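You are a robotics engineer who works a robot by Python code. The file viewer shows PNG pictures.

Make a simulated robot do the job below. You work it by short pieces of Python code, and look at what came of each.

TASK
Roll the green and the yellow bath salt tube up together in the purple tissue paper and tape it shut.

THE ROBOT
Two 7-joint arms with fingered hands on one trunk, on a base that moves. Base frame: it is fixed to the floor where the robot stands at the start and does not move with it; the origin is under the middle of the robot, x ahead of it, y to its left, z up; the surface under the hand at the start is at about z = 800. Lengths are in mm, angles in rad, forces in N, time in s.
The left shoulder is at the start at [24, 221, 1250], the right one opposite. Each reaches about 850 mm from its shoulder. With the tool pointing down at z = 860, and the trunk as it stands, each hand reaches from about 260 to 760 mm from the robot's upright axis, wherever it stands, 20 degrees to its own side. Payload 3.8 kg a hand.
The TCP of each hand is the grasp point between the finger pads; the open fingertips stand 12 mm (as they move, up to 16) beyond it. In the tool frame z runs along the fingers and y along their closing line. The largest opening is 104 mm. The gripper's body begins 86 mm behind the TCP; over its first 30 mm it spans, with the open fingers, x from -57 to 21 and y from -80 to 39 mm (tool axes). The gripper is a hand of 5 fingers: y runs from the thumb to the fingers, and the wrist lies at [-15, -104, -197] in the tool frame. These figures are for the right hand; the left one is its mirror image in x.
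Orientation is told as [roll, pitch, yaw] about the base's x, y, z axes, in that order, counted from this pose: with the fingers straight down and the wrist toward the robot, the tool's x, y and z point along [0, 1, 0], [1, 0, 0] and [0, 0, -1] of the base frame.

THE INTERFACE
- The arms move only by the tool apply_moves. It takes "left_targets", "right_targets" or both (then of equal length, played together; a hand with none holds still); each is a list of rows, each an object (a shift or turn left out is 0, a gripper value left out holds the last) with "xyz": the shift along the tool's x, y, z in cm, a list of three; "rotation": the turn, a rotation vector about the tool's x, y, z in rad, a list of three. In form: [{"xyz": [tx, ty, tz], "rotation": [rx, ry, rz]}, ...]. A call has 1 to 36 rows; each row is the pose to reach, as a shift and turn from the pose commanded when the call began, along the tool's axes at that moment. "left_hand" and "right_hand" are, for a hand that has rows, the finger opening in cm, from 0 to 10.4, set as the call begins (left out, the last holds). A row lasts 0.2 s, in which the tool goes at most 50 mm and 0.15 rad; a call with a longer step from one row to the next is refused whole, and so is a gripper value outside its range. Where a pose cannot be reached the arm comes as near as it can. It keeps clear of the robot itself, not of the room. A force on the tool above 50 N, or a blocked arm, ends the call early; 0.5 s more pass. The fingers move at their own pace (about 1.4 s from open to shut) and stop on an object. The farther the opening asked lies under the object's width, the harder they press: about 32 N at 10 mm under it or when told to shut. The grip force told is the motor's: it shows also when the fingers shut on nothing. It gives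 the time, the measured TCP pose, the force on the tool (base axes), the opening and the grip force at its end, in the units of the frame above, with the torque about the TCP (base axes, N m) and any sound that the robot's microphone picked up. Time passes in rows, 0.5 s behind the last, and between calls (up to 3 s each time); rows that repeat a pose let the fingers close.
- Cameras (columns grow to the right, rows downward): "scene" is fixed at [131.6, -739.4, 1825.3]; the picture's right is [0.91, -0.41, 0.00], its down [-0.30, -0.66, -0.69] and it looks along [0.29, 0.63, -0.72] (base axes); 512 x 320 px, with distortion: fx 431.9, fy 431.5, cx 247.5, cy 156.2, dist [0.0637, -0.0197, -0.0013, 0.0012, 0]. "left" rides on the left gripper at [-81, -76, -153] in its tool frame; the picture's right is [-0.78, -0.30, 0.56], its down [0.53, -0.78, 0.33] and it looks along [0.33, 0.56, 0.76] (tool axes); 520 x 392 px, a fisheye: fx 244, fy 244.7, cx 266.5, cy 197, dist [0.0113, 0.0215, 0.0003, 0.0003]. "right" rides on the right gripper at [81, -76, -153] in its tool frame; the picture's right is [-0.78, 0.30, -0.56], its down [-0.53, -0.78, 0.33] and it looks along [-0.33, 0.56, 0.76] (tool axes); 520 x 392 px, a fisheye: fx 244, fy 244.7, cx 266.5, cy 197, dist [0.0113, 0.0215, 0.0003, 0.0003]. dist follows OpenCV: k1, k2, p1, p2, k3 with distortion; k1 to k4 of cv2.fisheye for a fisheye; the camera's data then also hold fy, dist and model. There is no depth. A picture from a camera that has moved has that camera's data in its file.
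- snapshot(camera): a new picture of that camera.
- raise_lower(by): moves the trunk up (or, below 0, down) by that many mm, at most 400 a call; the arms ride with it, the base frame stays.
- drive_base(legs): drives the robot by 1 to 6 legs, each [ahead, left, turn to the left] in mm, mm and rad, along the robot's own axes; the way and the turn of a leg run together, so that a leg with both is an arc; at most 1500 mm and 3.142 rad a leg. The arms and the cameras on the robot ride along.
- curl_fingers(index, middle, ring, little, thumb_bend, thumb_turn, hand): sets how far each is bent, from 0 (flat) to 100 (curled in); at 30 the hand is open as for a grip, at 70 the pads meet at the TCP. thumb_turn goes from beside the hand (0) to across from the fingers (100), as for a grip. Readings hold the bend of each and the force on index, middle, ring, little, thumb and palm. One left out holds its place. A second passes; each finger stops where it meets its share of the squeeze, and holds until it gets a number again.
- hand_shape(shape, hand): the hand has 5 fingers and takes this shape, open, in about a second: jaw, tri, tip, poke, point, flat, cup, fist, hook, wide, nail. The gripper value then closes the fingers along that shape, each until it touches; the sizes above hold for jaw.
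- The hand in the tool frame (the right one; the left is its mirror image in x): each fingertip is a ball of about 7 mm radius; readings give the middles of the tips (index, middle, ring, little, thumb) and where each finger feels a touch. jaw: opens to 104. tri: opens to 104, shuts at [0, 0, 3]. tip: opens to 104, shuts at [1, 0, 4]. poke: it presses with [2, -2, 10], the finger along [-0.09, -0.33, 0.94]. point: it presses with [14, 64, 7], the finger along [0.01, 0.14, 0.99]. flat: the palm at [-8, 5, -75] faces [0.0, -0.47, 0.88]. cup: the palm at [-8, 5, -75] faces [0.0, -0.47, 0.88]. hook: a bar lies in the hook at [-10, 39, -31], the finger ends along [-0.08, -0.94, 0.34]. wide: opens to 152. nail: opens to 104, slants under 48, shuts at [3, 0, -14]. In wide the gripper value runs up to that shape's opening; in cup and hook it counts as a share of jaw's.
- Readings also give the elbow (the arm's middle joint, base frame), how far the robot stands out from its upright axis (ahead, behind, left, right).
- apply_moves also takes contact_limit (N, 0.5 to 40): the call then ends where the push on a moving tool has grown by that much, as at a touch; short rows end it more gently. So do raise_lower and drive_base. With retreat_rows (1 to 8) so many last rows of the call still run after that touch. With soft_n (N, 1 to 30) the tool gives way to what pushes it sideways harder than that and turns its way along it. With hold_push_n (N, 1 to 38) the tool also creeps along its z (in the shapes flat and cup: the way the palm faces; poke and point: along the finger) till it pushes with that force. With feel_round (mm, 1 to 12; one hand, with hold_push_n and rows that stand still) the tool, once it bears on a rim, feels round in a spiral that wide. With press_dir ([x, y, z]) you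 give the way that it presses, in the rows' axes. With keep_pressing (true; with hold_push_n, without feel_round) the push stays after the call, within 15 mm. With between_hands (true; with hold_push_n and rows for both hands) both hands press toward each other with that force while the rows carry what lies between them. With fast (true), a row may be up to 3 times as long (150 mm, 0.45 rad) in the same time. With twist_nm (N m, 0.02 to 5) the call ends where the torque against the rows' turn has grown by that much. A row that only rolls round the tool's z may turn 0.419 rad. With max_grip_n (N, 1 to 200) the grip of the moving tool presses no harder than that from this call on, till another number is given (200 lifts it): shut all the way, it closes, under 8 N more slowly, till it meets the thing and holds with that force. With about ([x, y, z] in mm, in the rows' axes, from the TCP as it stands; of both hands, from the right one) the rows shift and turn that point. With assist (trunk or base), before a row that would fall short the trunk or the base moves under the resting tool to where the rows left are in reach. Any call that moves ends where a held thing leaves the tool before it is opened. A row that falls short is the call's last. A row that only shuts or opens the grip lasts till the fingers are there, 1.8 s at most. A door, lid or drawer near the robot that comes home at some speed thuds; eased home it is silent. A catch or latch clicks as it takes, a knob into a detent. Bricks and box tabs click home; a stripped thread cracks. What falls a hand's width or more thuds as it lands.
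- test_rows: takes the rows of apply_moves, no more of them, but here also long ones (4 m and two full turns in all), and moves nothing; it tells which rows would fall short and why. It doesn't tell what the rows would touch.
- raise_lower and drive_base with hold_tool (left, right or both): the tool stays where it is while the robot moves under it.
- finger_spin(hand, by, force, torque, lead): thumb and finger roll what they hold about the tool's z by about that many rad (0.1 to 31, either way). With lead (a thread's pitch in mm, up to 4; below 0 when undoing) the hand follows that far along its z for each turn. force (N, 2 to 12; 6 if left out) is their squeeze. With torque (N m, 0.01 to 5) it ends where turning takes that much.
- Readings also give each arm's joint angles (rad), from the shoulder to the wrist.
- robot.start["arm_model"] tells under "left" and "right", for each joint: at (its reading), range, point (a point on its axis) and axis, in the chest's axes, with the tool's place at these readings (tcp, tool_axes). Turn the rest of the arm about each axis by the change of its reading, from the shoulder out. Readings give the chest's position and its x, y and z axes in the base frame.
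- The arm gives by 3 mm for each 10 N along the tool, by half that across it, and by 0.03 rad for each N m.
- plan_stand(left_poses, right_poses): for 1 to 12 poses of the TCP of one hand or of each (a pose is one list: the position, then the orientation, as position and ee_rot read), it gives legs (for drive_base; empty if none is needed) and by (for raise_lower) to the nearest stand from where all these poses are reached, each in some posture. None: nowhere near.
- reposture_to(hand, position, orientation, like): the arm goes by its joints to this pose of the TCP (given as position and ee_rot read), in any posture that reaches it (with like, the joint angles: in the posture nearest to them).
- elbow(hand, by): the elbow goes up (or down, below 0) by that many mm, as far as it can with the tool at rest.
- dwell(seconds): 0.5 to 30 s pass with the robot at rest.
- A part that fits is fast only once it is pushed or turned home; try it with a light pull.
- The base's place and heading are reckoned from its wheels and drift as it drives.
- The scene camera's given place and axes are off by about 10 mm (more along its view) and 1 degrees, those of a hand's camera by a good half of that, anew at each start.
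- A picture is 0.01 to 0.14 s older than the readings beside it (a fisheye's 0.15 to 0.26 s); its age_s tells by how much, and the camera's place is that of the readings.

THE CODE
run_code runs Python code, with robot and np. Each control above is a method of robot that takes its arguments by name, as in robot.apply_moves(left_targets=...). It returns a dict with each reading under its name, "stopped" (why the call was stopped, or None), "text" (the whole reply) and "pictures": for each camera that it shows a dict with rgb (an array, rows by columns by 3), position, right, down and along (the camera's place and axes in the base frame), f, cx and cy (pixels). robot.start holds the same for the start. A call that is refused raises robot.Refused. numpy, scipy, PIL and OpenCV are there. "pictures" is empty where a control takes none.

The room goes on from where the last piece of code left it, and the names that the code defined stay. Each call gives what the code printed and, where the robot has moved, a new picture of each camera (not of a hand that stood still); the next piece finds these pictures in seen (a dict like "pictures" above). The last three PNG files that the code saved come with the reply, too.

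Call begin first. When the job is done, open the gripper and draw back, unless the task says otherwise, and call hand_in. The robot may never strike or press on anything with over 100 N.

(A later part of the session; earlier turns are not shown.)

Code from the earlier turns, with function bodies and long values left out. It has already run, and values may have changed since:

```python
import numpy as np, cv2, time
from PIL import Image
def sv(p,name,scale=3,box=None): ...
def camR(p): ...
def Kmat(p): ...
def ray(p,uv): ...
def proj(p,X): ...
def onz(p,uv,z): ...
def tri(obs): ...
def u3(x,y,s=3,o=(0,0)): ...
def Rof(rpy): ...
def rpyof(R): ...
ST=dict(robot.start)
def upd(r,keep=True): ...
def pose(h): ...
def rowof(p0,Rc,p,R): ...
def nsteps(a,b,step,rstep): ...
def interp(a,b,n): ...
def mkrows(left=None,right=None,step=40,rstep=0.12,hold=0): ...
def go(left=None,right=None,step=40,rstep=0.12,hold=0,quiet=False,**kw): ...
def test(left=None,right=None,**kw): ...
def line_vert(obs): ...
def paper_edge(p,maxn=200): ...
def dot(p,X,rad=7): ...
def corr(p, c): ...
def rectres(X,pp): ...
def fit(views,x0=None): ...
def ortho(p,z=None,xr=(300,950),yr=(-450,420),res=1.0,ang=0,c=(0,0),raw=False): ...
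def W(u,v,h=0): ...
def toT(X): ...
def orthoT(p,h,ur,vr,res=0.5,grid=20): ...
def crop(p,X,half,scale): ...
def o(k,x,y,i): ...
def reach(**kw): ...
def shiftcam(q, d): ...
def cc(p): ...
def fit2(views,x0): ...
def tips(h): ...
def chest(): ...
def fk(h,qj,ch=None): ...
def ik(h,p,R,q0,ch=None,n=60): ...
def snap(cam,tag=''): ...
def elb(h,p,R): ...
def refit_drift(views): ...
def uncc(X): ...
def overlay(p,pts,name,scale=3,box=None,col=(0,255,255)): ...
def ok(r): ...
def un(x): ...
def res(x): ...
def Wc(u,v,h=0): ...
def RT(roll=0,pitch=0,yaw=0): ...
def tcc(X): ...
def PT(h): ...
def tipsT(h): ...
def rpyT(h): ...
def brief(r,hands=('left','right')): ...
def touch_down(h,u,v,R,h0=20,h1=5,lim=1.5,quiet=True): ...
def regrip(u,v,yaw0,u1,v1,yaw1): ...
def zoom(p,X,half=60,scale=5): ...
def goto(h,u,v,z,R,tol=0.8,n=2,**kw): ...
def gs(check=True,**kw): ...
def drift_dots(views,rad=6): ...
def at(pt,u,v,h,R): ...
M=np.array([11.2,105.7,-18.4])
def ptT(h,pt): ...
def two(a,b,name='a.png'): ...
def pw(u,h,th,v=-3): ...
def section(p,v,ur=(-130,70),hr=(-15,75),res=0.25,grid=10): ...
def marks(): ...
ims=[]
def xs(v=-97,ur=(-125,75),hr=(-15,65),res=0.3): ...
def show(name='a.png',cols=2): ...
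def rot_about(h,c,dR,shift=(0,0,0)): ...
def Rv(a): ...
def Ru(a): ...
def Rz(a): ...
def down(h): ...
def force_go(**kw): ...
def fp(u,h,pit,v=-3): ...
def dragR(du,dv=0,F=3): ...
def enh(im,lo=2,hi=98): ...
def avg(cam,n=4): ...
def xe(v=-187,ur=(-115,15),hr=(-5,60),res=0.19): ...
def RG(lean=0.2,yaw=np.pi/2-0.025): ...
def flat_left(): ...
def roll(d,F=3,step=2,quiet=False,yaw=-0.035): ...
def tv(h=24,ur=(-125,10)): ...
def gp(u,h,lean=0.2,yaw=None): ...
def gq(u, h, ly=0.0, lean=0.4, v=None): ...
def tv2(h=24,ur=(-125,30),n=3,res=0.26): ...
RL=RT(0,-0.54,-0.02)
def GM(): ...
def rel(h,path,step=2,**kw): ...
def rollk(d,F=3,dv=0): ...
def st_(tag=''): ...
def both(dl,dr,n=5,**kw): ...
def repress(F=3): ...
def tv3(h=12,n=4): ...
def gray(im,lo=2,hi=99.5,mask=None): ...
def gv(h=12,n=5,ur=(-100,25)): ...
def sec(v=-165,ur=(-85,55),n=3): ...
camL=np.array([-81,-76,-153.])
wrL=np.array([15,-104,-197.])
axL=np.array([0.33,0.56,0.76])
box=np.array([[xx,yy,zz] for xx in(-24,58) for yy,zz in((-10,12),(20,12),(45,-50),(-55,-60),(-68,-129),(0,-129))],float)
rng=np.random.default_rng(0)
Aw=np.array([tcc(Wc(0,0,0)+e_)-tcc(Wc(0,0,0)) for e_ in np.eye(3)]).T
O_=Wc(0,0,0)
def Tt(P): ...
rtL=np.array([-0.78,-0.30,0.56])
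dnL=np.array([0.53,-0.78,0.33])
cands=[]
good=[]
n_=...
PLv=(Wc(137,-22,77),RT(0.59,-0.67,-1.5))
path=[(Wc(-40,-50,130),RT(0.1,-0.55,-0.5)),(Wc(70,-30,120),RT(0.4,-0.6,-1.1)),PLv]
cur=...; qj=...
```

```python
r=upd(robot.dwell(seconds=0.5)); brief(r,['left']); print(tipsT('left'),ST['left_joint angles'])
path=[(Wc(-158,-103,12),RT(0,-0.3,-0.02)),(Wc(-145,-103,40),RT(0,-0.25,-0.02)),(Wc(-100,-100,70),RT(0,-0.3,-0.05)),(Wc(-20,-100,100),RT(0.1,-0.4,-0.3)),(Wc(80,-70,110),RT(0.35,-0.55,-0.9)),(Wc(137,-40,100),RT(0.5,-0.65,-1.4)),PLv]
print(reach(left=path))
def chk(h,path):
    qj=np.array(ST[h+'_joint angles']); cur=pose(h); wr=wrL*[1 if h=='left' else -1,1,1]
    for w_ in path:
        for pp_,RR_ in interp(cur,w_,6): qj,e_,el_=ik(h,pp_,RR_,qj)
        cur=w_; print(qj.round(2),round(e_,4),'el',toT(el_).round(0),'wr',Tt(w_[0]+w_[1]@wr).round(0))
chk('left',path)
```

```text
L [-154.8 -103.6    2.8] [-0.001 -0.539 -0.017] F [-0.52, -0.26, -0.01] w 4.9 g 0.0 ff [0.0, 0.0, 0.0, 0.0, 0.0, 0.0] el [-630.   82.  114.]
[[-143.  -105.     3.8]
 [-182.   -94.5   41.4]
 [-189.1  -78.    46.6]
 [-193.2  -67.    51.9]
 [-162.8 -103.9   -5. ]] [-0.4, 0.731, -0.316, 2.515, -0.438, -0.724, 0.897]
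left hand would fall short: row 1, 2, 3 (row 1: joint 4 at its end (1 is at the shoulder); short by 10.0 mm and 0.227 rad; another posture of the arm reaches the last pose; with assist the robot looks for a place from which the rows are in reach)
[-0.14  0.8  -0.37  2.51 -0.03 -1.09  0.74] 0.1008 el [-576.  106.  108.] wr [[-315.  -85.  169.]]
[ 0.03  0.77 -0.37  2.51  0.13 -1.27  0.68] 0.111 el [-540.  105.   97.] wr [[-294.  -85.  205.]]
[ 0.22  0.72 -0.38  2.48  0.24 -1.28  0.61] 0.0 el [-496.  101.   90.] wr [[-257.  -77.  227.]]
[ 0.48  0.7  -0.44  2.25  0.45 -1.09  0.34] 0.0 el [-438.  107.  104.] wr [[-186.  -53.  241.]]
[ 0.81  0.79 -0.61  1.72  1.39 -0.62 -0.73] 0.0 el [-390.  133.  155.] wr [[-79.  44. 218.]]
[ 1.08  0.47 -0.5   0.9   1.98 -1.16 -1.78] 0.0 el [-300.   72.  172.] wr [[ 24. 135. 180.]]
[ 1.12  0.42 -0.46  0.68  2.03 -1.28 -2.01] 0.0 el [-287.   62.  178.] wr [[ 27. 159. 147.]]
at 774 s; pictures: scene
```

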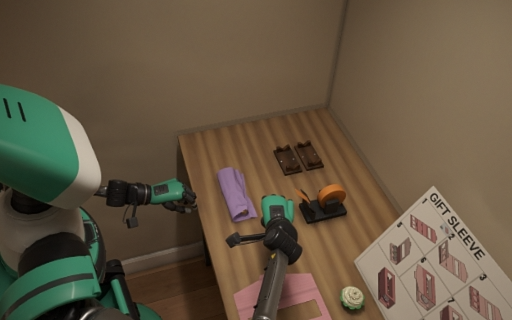

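```python
path1=[(Wc(-158,-103,10),RT(0,-0.75,-0.02)),(Wc(-152,-103,45),RT(0,-0.9,-0.02)),(Wc(-100,-100,70),RT(0,-0.72,-0.05)),(Wc(-20,-100,105),RT(0.1,-0.5,-0.3))]
chk('left',path1)
r=gs(left=path1,step=15,rstep=0.06,contact_limit=5)
path2=[(Wc(80,-70,110),RT(0.35,-0.55,-0.9)),(Wc(137,-40,100),RT(0.5,-0.65,-1.4))]
if ok(r):
    chk('left',path2+[PLv]); print(reach(left=path2+[PLv]))
```

```text
[-0.59  0.5  -0.23  2.45 -0.85 -0.37  1.06] 0.0 el [-680.   17.  109.] wr [[-368.  -84.   83.]]
[-0.65  0.29 -0.16  2.46 -1.04 -0.14  1.12] 0.0 el [-697.  -41.  104.] wr [[-371.  -84.   86.]]
[-0.17  0.77 -0.34  2.5  -0.41 -0.7   0.95] 0.0 el [-583.   99.  104.] wr [[-307.  -75.  150.]]
[ 0.54  0.9  -0.57  2.28  0.37 -0.9   0.57] 0.0 el [-449.  145.  143.] wr [[-199.  -50.  228.]]
L [ -21.8 -102.7  107.2] [ 0.105 -0.504 -0.304] F [-0.2, -0.7, -0.2] w 4.9 g 0.1 ff [0.1, 0.0, 0.0, 0.0, 0.0, 0.0] el [-447.  145.  144.]
[ 1.04  0.95 -0.95  1.72  1.55 -0.43 -0.7 ] 0.0 el [-387.  159.  206.] wr [[-79.  44. 218.]]
[ 1.14  0.55 -0.7   0.9   2.19 -1.09 -1.82] 0.0 el [-302.   86.  186.] wr [[ 24. 135. 180.]]
[ 1.16  0.48 -0.66  0.69  2.23 -1.23 -2.04] 0.0 el [-289.   72.  187.] wr [[ 27. 159. 147.]]
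ok
at 783 s; pictures: scene, left
```

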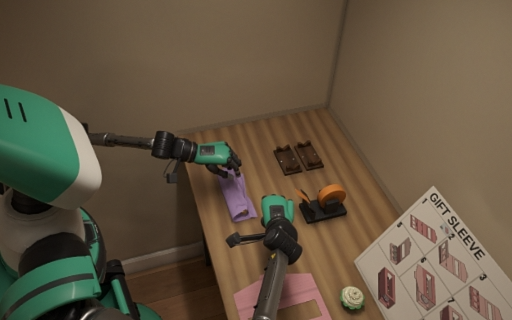

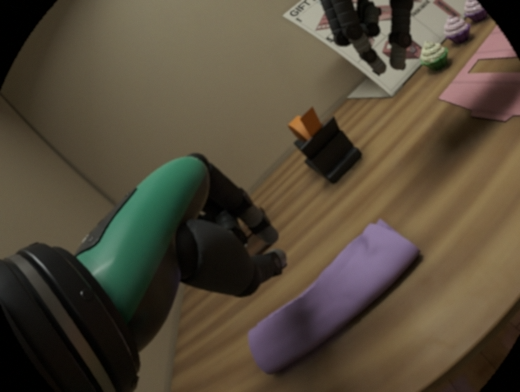

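```python
r=upd(robot.elbow(hand='left',by=-45)); brief(r,['left'])
chk('left',path2+[PLv])
r=gs(left=path2[:1],step=15,rstep=0.06,contact_limit=5)
if ok(r) and tcc(ST['left_elbow'])[1]<150:
    r=gs(left=[path2[1],PLv],step=12,rstep=0.05,hold=1,contact_limit=5)
    pl=avg('left',6); print(tcc(pl['position']))
    ims.clear(); im_=section(pl,0,(-75,45),(-20,55),0.12); ims.append(enh(im_)); ims.append(gray(im_)); show('a.png',1)
```

```text
L [ -21.2 -102.5  104.6] [ 0.103 -0.504 -0.304] F [0.1, 1.0, 0.0] w 4.9 g 0.1 ff [0.0, 0.0, 0.1, 0.0, 0.0, 0.1] el [-458.  112.  103.]
[ 0.86  0.85 -0.7   1.72  1.44 -0.56 -0.72] 0.0 el [-390.  142.  171.] wr [[-79.  44. 218.]]
[ 1.09  0.5  -0.55  0.9   2.05 -1.14 -1.79] 0.0 el [-301.   76.  176.] wr [[ 24. 135. 180.]]
[ 1.13  0.44 -0.52  0.68  2.09 -1.26 -2.02] 0.0 el [-288.   64.  182.] wr [[ 27. 159. 147.]]
L [ 80.1 -68.5 111.3] [ 0.347 -0.549 -0.898] F [0.8, -0.6, 0.8] w 4.9 g 0.1 ff [0.1, 0.1, 0.1, 0.0, 0.0, 0.1] el [-388.  138.  166.]
L [138.5 -22.1  73.8] [ 0.589 -0.673 -1.499] F [0.6, -0.1, 0.1] w 4.9 g 0.0 ff [0.0, 0.0, 0.1, 0.0, 0.0, 0.0] el [-285.   64.  181.]
[-21.799  76.463  90.646]
at 793 s; pictures: scene, left, a.png
```

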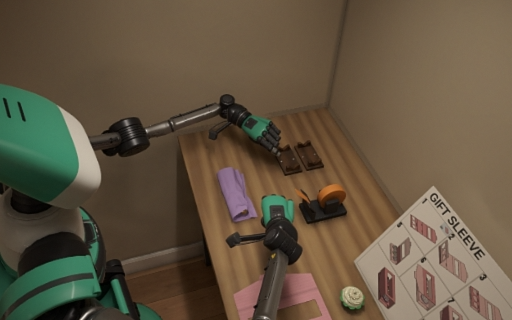

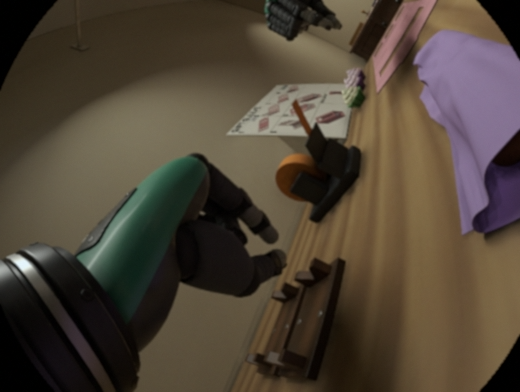

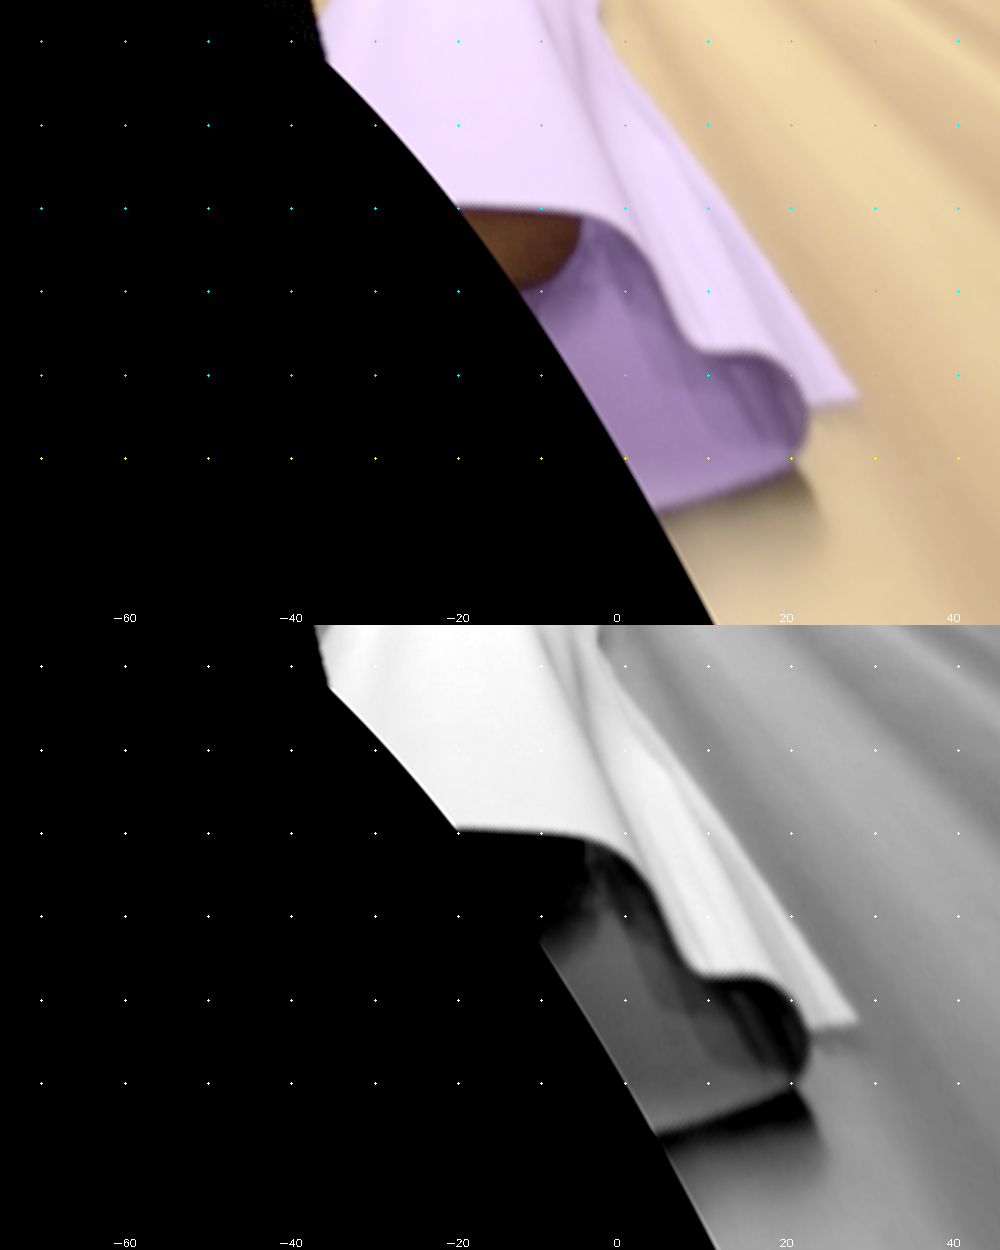

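```python
PLv2=(Wc(92,-32,74),RT(0.59,-0.62,-1.6))
chk('left',[PLv2])
r=gs(left=[PLv2],step=12,rstep=0.05,hold=1,contact_limit=5)
pl=avg('left',8); print(tcc(pl['position']))
ims.clear(); im_=section(pl,0,(-75,45),(-20,55),0.12); ims.append(enh(im_)); 
im2=orthoT(pl,2,(-70,40),(-60,40),0.12,grid=10)
ims.append(gray(im_,0,70)); show('a.png',1)
Image.fromarray(enh(im2)).save('b.png')
```

```text
[ 0.98  0.52 -0.45  0.96  2.03 -1.31 -1.93] 0.0 el [-322.   81.  156.] wr [[  0. 155. 154.]]
L [ 91.2 -31.6  75.6] [ 0.593 -0.62  -1.602] F [-0.7, 0.2, -0.2] w 4.9 g 0.0 ff [0.0, 0.1, 0.0, 0.0, 0.0, 0.0] el [-326.   85.  158.]
[-57.086  81.31   96.246]
at 795 s; pictures: scene, left, a.png, b.png
```

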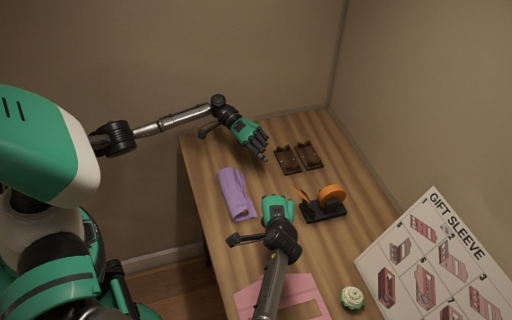

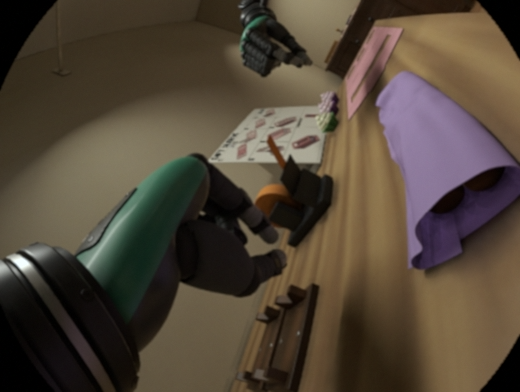

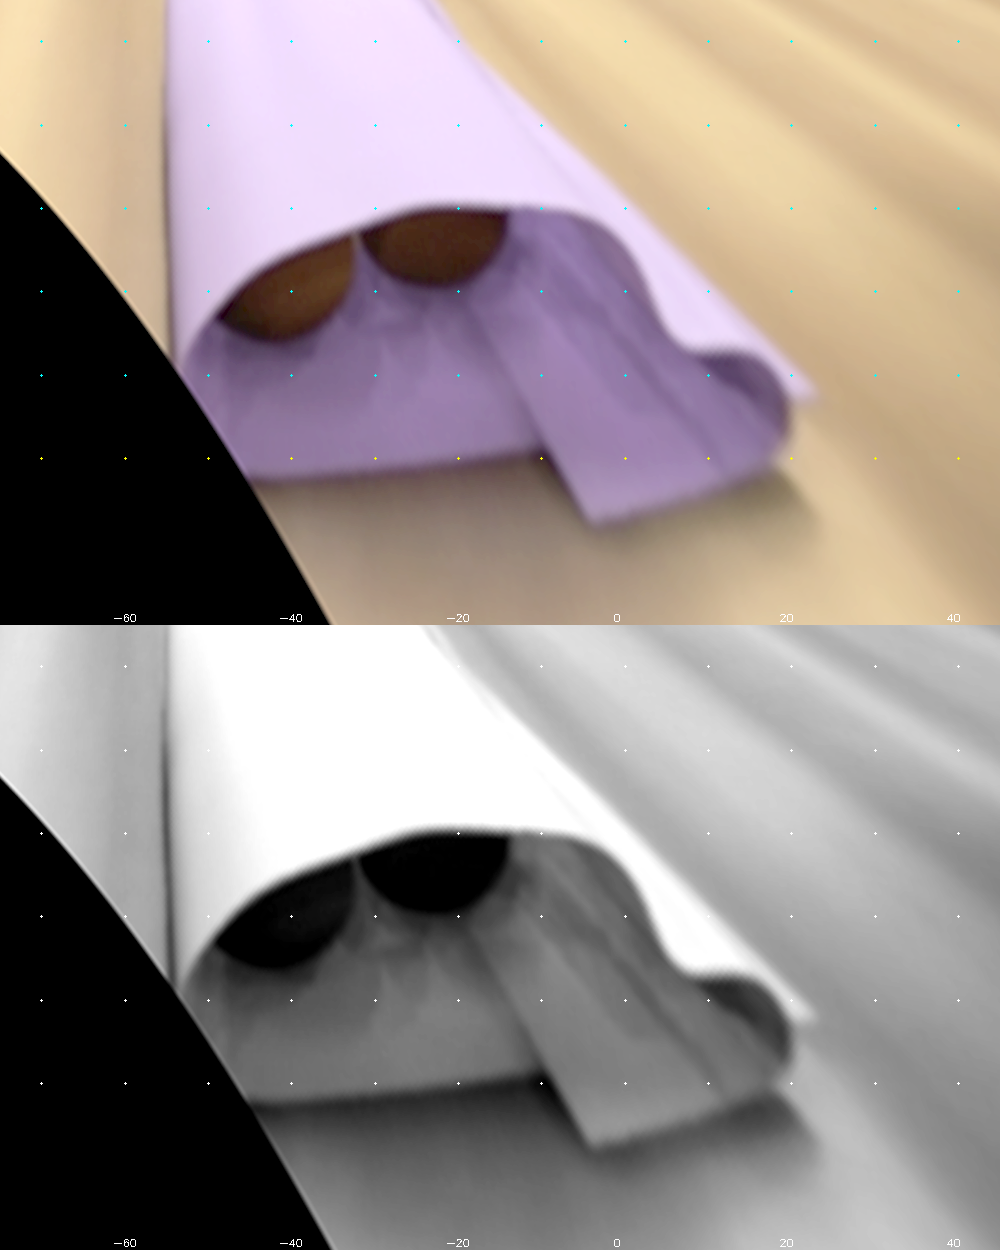

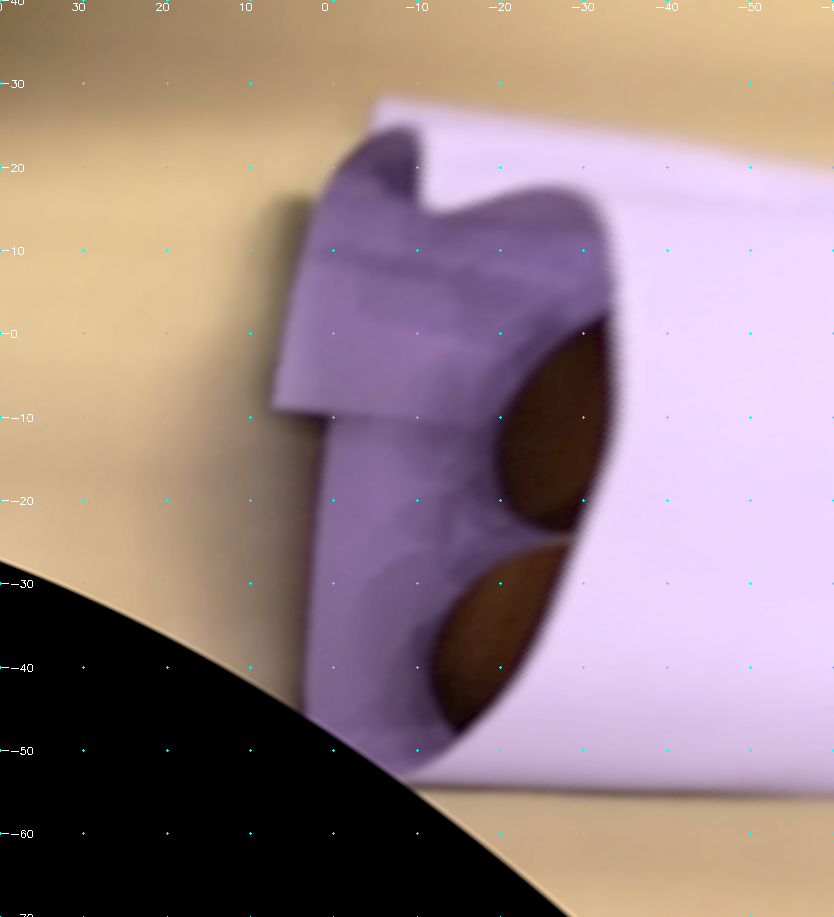

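```python
path3=[(Wc(110,-45,105),RT(0.5,-0.62,-1.35)),(Wc(70,-80,110),RT(0.3,-0.55,-0.85)),(Wc(-20,-110,100),RT(0.05,-0.52,-0.25)),(Wc(-50,-104,70),RL)]
chk('left',path3)
r=gs(left=path3[:2],step=15,rstep=0.06,contact_limit=5)
if ok(r): r=gs(left=path3[2:],step=15,rstep=0.06,contact_limit=5)
if ok(r) and abs(PT('left')[2]-70)<6:
    flat_left(); print(ST['left_bend'],tipsT('left'))
    for tb in (15,0):
        r=upd(robot.curl_fingers(hand='left',thumb_bend=tb)); r=upd(robot.dwell(seconds=0.7)); print(ST['left_bend'],tipsT('left')[[1,4]],ST['left_fingertips'][4])
```

```text
[ 0.94  0.59 -0.5   1.2   1.96 -1.03 -1.63] 0.0 el [-338.   95.  155.] wr [[-11. 122. 191.]]
[ 0.85  0.86 -0.71  1.77  1.36 -0.56 -0.58] 0.0 el [-394.  143.  172.] wr [[-88.  33. 220.]]
[ 0.43  0.79 -0.49  2.28  0.32 -0.91  0.53] 0.0001 el [-457.  120.  116.] wr [[-201.  -58.  220.]]
[ 0.2   0.69 -0.46  2.37 -0.05 -0.99  0.73] 0.0 el [-499.   90.   85.] wr [[-240.  -85.  185.]]
L [ 70.  -79.9 110. ] [ 0.304 -0.549 -0.854] F [-0.2, -1.0, 0.3] w 4.9 g 0.1 ff [0.2, 0.0, 0.1, 0.1, 0.0, 0.0] el [-396.  146.  174.]
L [ -50.7 -105.5   69.3] [ 0.004 -0.532 -0.022] F [0.1, 0.1, 0.2] w 4.9 g 0.1 ff [0.0, 0.1, 0.0, 0.1, 0.0, 0.0] el [-497.   92.   85.]
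[0.0, 1.0, 0.0, 5.0, 70.0, 0.0] [[  20.5 -118.4  137.9]
 [  30.8  -96.8  139.8]
 [  21.1  -74.7  139.3]
 [  -4.4  -52.   136.8]
 [ -26.6 -146.3  138.2]]
[0.0, 1.0, 0.0, 2.0, 33.0, 3.0] [[  30.8  -96.8  139.9]
 [ -51.6 -184.9  133.3]] [-79.3, 32.9, -55.1]
[0.0, 1.0, 0.0, 0.0, 33.0, 1.0] [[  30.8  -96.8  139.9]
 [-105.8 -211.5  124.1]] [-107.1, -17.9, -74.3]
at 812 s; pictures: scene, left
```

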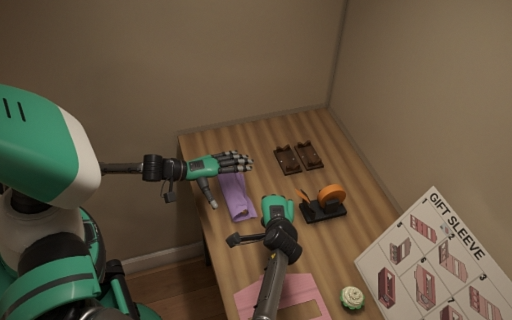

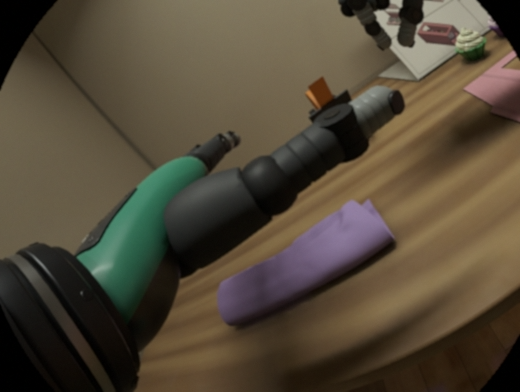

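```python
ims.clear()
r=gs(left=[at(M,38,-98,55,RL)],step=15,hold=1,contact_limit=4); print(tipsT('left'))
m_=ptT('left',M)
r=rel('left',(38-m_[0],-98-m_[1],27-m_[2]),step=1.5,contact_limit=2); print(r['stopped'] and r['stopped'][:70],tipsT('left'))
repress(); repress(); print(ptT('left',M),ST['left_contact_force'])
r=gs(right=[(Wc(30,-250,135),RT(0.25,0,1.5))],step=25,rstep=0.08)
r=upd(robot.hand_shape(shape='jaw',hand='right')); r=go(right=pose('right'),hold=3,right_hand=10.4,quiet=True)
r=upd(robot.curl_fingers(hand='right',middle=0,ring=0,little=0)); r=upd(robot.dwell(seconds=1.0)); print(ST['right_fingertips'])
VG=-92
print(reach(right=[gq(35,110),gq(35,60),gq(22,10,ly=-0.1)]), reach(right=[gq(35,110,lean=0.25),gq(35,60,lean=0.25),gq(22,10,ly=-0.1,lean=0.25)]))
```

```text
L [ -43.2 -107.2  -15.1] [ 0.    -0.541 -0.02 ] F [0.1, 0.8, 0.2] w 160.2 g 0.2 ff [0.0, 0.0, 0.1, 0.1, 0.0, 0.1] el [-523.   68.   66.]
[[  27.2 -120.    54. ]
 [  37.5  -98.4   56. ]
 [  27.8  -76.3   55.4]
 [   5.1  -52.2   60. ]
 [-120.4 -214.2   39.2]]
None [[  27.7 -120.9   26.7]
 [  38.   -99.3   28.7]
 [  28.3  -77.2   28.1]
 [   5.7  -53.    32.8]
 [-118.9 -214.2   10.8]]
[ 38.7 -98.9  26.6] [0.7, 0.6, 2.3]
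R [  33.  -248.7  134.1] [ 0.248 -0.005  1.497] F [0.2, -0.7, 0.3] w 4.6 g 0.0 ff [0.0, 0.0, 0.0, 0.1, 0.0, 0.0] el [-141. -591.  369.]
   left_still pressing with : 3
[[6.2, 57.0, 2.4], [-10.4, 106.3, -19.9], [-32.3, 97.2, -24.4], [-53.3, 75.3, -35.1], [0.3, -59.2, 2.0]]
right hand would fall short: row 1, 2, 3 (row 1: the arm is stretched; short by 14.0 mm and 0.017 rad; another posture of the arm reaches the last pose; with assist the robot looks for a place from which the rows are in reach) ok
at 833 s; pictures: scene, right, left
```

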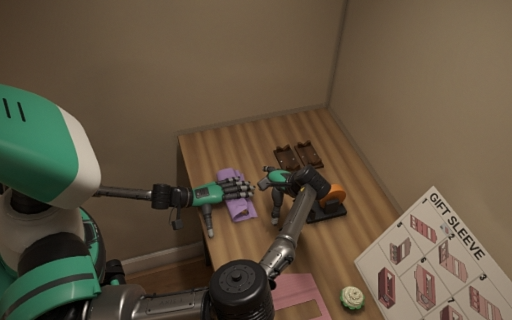

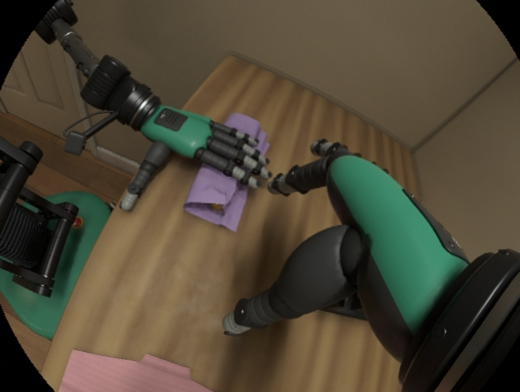

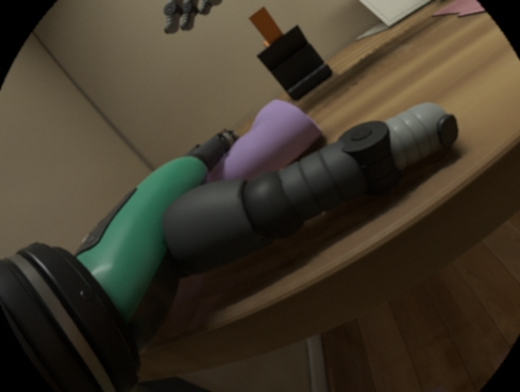

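```python
r=upd(robot.dwell(seconds=0.6)); brief(r,['left']); print(tipsT('left')); print([ (k,v) for k,v in r.items() if 'touch' in k])
LN=0.25
r=gs(right=[gq(40,110,lean=LN),gq(40,60,lean=LN)],step=20,rstep=0.08,hold=1)
ims.clear(); tv2(14,ur=(-90,60),n=4,res=0.2); show('a.png',1)
```

```text
L [ -42.4 -108.3  -44. ] [ 0.    -0.543 -0.023] F [-0.13, 0.61, 2.54] w 159.1 g 0.0 ff [0.0, 0.0, 0.0, 0.0, 0.1, 0.1] el [-528.   57.   62.]
   left_still pressing with : 3
[[  28.  -121.1   27.7]
 [  38.2  -99.9   27.2]
 [  28.6  -77.7   26.6]
 [   5.2  -54.2   31.9]
 [-119.2 -214.5    8.9]]
[]
R [ 43.1 -93.4  59.5] [0.259 0.019 1.521] F [-0.2, 0.1, -0.1] w 101.3 g 0.1 ff [0.0, 0.0, 0.0, 0.0, 0.0, 0.0] el [-145. -408.  292.]
   left_still pressing with : 3
at 843 s; pictures: scene, right, a.png
```

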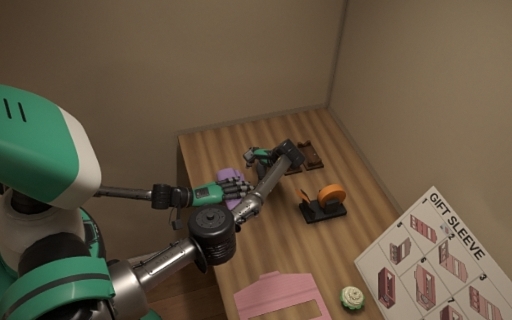

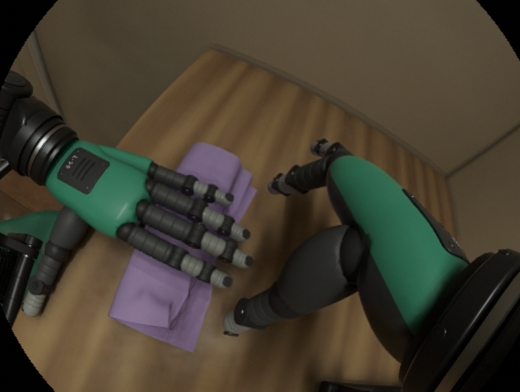

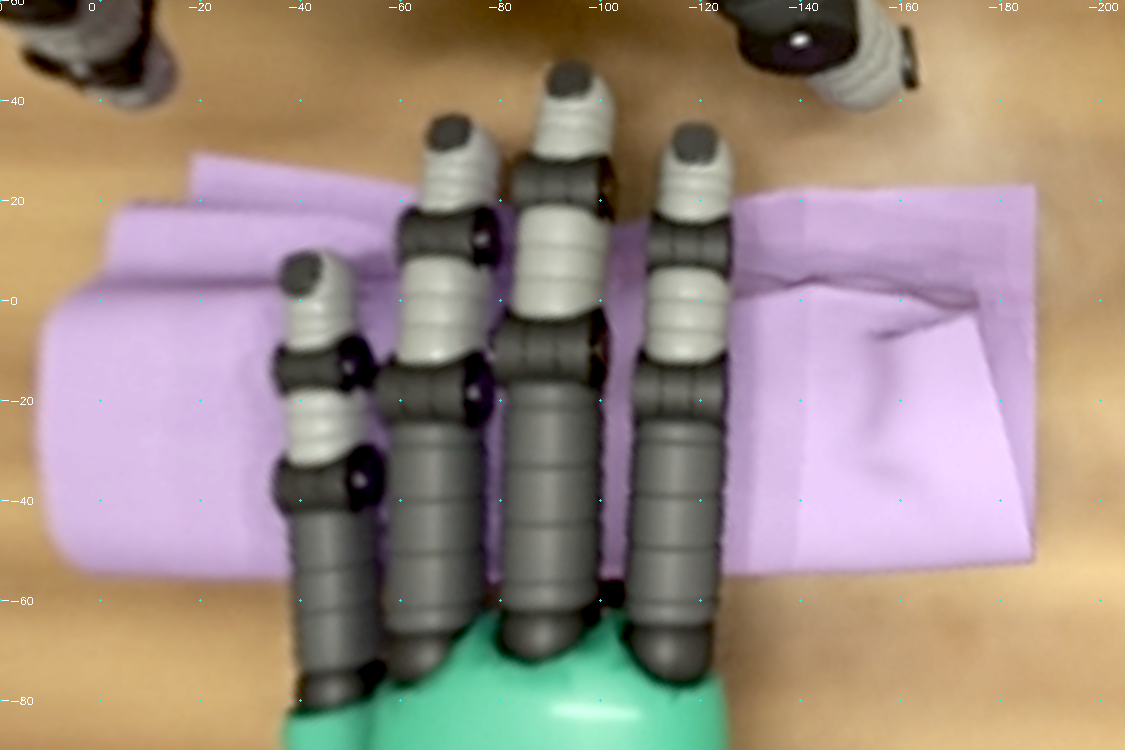

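```python
ims.clear()
P_=rot_about('left',(-25,-98,26),Ru(-0.05))
r=go(left=P_,rstep=0.015,hold=2,hold_push_n=3,press_dir=down('left'),keep_pressing=True); print(tipsT('left'))
rollk(-16); print(ptT('left',M),ST['left_contact_force'])
tv2(12,ur=(-100,50))
r=gs(right=[gq(30,40,lean=LN,ly=-0.1),gq(24,14,lean=LN,ly=-0.1)],step=6,hold=1,contact_limit=3); st_()
tv2(12,ur=(-100,50)); show('a.png',2)
```

```text
L [ -43.7 -111.6  -44.2] [-0.052 -0.547  0.005] F [0.1, 0.47, 4.11] w 160.3 g 0.2 ff [0.0, 0.0, 0.1, 0.0, 0.0, 0.0] el [-531.   56.   58.]
   left_still pressing with : 3
[[  25.7 -121.5   27.3]
 [  36.6  -99.8   26.9]
 [  26.9  -77.8   25.2]
 [   4.   -53.1   30.1]
 [-122.2 -215.2   13.7]]
[ 23.  -97.8  27.4] [-0.1, 0.1, 3.7]
R [ 28.4 -91.2  16. ] [0.25  0.002 1.42 ] F [-0.5, -0.2, -0.8] w 101.3 g 0.1 ff [0.0, 0.0, 0.1, 0.0, 0.1, 0.0] el [-139. -443.  270.]
   left_still pressing with : 3
 M [ 22.9 -98.   27.4] LF [-0.5, 0.4, 4.0] | idx [ 30.4 -33.8  15.1] th [  18.7 -149.6   14.3] RF [-0.5, -0.2, -0.8]
at 858 s; pictures: scene, right, left, a.png
```

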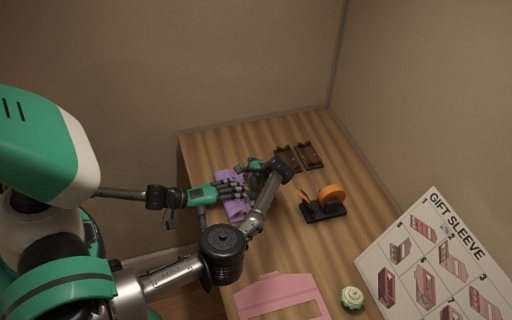

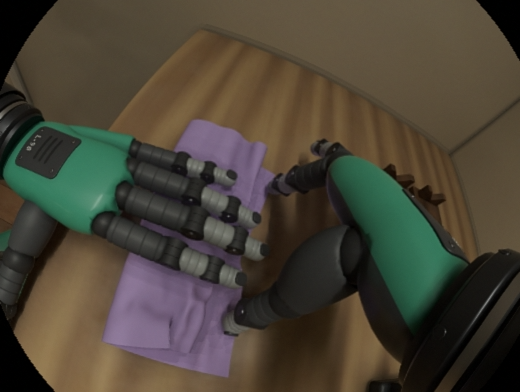

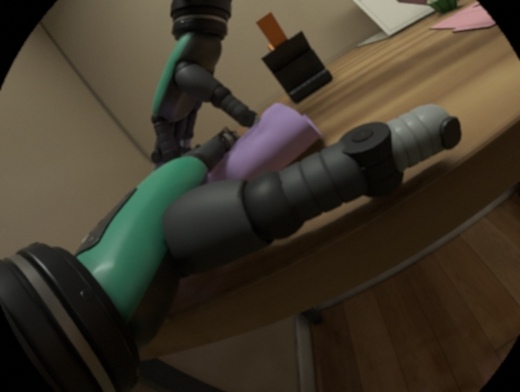

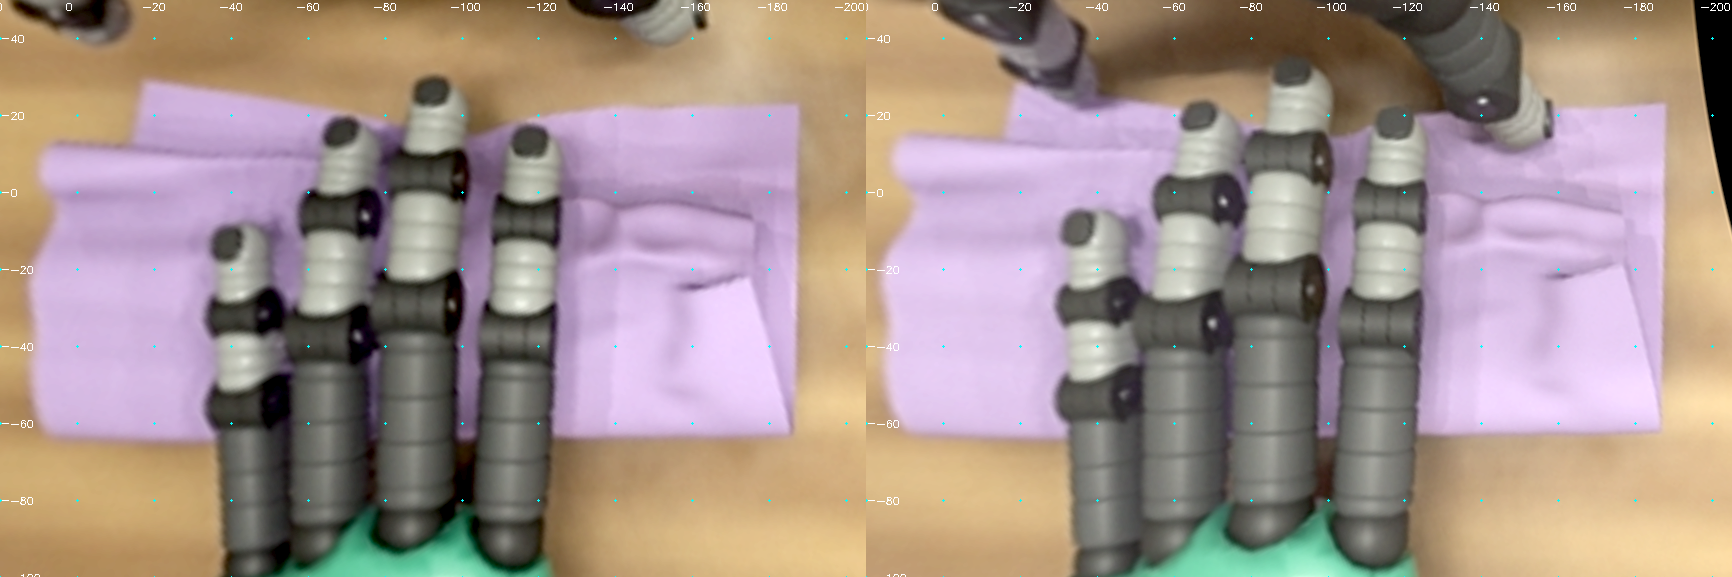

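```python
ims.clear()
r=force_go(right=[gq(17,16,lean=LN,ly=-0.09)],step=2,hold=1,contact_limit=3); st_()
g_=GM(); r=rel('right',(0,0,10-g_[2]),step=1.2,hold=1,contact_limit=2); print(r['stopped']); st_(); gv(ur=(-75,40))
def gturn(di,dt,dh=0,n=6,**kw):
    # move index tip by di and thumb tip by dt along u
    g=GM(); P=rot_about('right',tuple(g),Rz(-(di-dt)/117.),((di+dt)/2,0,dh))
    r=go(right=P,step=max(0.8,abs(di+dt)/2/n),rstep=max(0.004,abs(di-dt)/117/n),hold=1,quiet=True,**kw)
    if r['stopped']: print('gturn stopped',r['stopped'][:70])
    return r
gturn(-5,-2,contact_limit=2.5); st_(); gv(ur=(-75,40))
gturn(-5,-2,contact_limit=2.5); st_(); gv(ur=(-75,40))
tv2(12,ur=(-75,40),res=0.2406); ims[-1]=cv2.resize(ims[-1],ims[0].shape[1::-1])
show('a.png',2)
```

```text
R [ 21.5 -90.7  16.1] [0.249 0.011 1.43 ] F [-0.5, 0.1, 0.2] w 101.3 g 0.2 ff [0.0, 0.0, 0.0, 0.0, 0.0, 0.1] el [-137. -446.  272.]
   left_still pressing with : 3
 M [ 22.9 -98.   27.4] LF [-0.5, -0.9, 3.1] | idx [ 23.  -33.3  14.7] th [  12.5 -149.2   14.9] RF [-0.5, 0.1, 0.2]
None
 M [ 22.9 -98.   27.4] LF [-1.2, 0.7, 2.8] | idx [ 21.5 -33.   11.3] th [  11.  -148.9   11.5] RF [0.4, 1.0, 0.0]
 M [ 22.9 -98.   27.4] LF [0.7, 0.0, 3.5] | idx [ 17.5 -33.1  10.6] th [   9.9 -149.2   10.8] RF [0.2, -0.7, 0.5]
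 M [ 22.9 -98.   27.4] LF [-0.7, 0.1, 3.2] | idx [ 13.3 -33.3  10.8] th [   8.7 -149.5   10.7] RF [0.4, 0.1, -0.5]
at 879 s; pictures: scene, right, a.png
```

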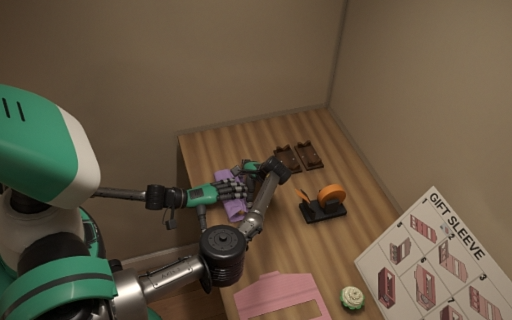

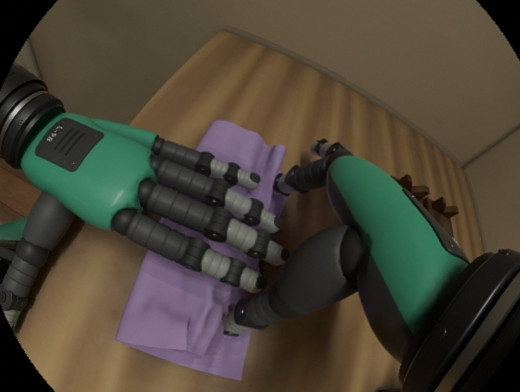

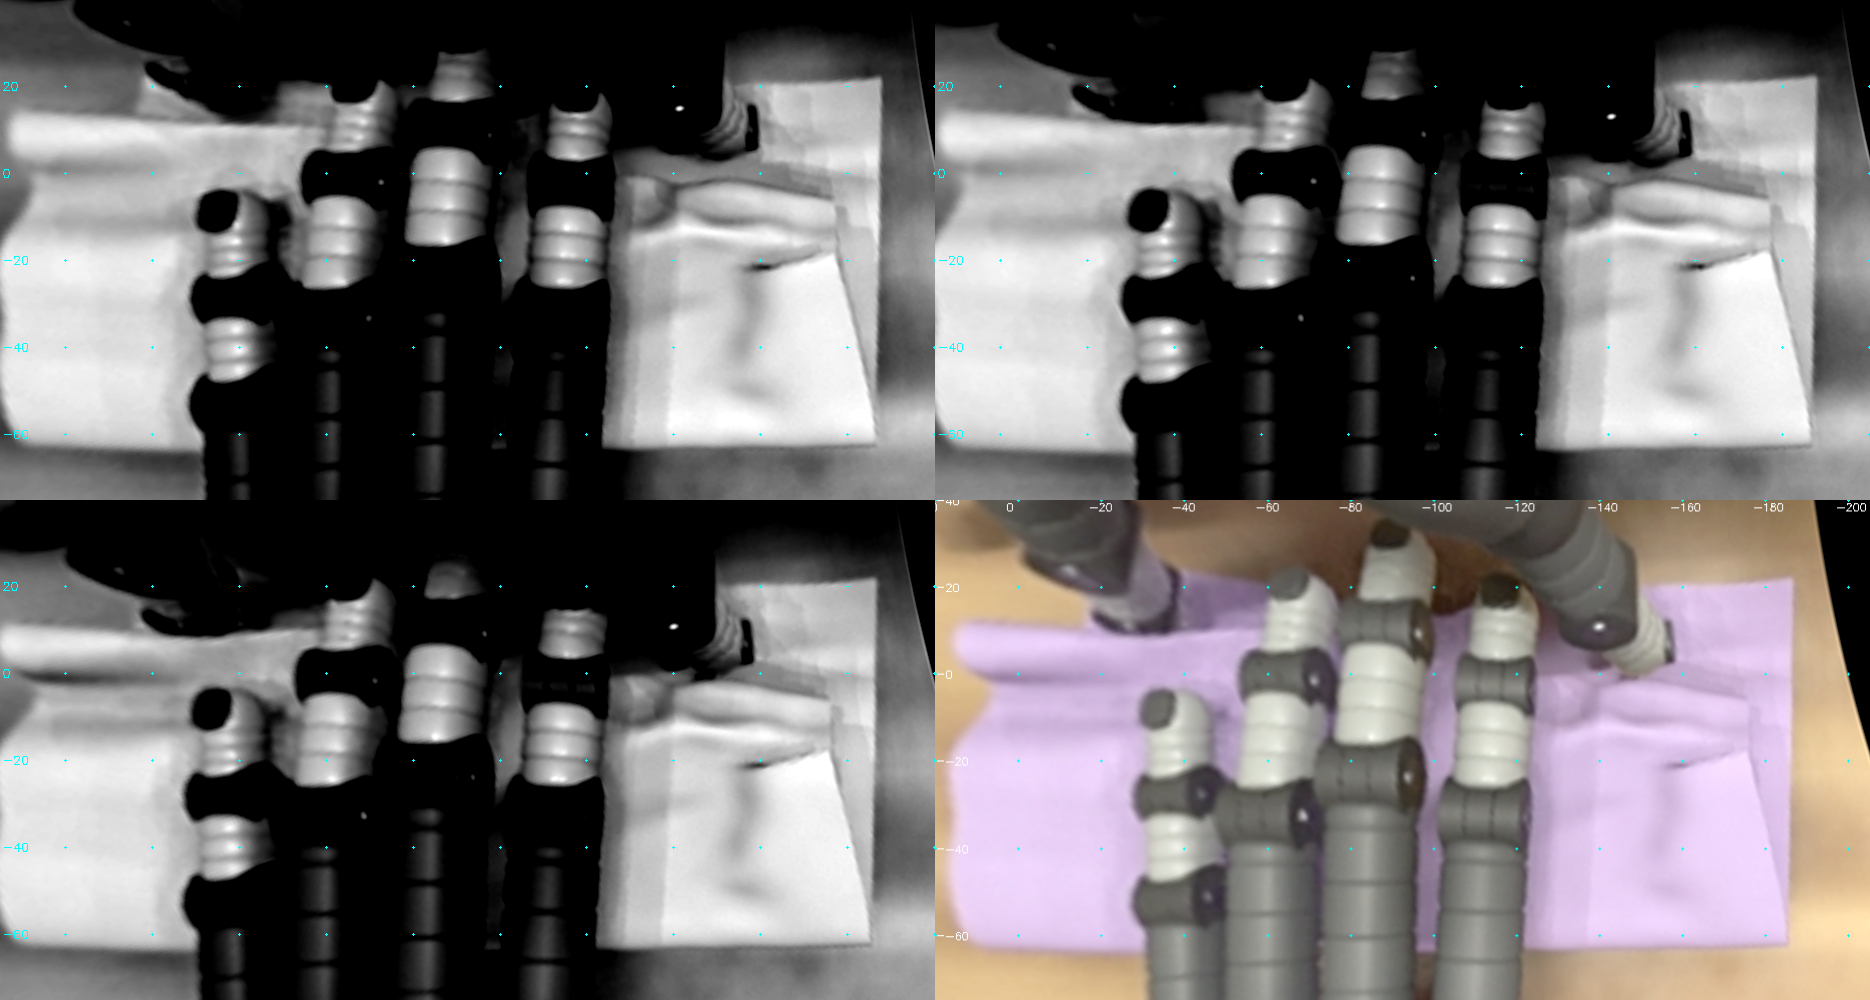

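```python
ims.clear()
CU=-35.
def dstep(dl,dyaw,di,dt,dh=0,n=5):
    global CU
    g=GM(); L_=[];R_=[]
    for i in range(1,n+1):
        f=i/n
        L_.append(rot_about('left',(CU,-98,26),Rz(dyaw*f),(dl*f,0,0)))
        R_.append(rot_about('right',tuple(g),Rz(-(di-dt)/117.*f),((di+dt)/2*f,0,dh*f)))
    m0=ptT('left',M)[0]
    r=go(left=L_,right=R_,quiet=True)
    if r['stopped']: print('stopped:',r['stopped'][:70])
    repress(); CU+=dl/2
    st_('yaw %.3f'%rpyT('left')[2]); return r
gturn(-4,-1.5,contact_limit=2.5); st_()
for k_ in range(2):
    dstep(-6,0.04,-7.5,-2.5); gv(ur=(-85,30)); tv2(12,ur=(-85,30),res=0.2406); ims[-1]=cv2.resize(ims[-1],ims[0].shape[1::-1])
show('a.png',2)
```

```text
M [ 22.9 -98.   27.4] LF [-0.5, -0.9, 4.1] | idx [  9.2 -33.5  11.2] th [   6.8 -149.8   11.1] RF [0.4, -0.6, -0.4]
yaw 0.045 M [ 15.9 -95.5  26.6] LF [-0.6, 0.5, 2.8] | idx [  1.3 -32.9   9.3] th [   4.5 -149.2    9.3] RF [-0.5, 0.5, 0.0]
yaw 0.086 M [  8.9 -92.8  27.2] LF [0.1, -0.7, 1.9] | idx [ -6.6 -33.5   9.4] th [   1.  -149.6    9.2] RF [0.1, 0.6, 0.3]
at 890 s; pictures: scene, right, left, a.png
```

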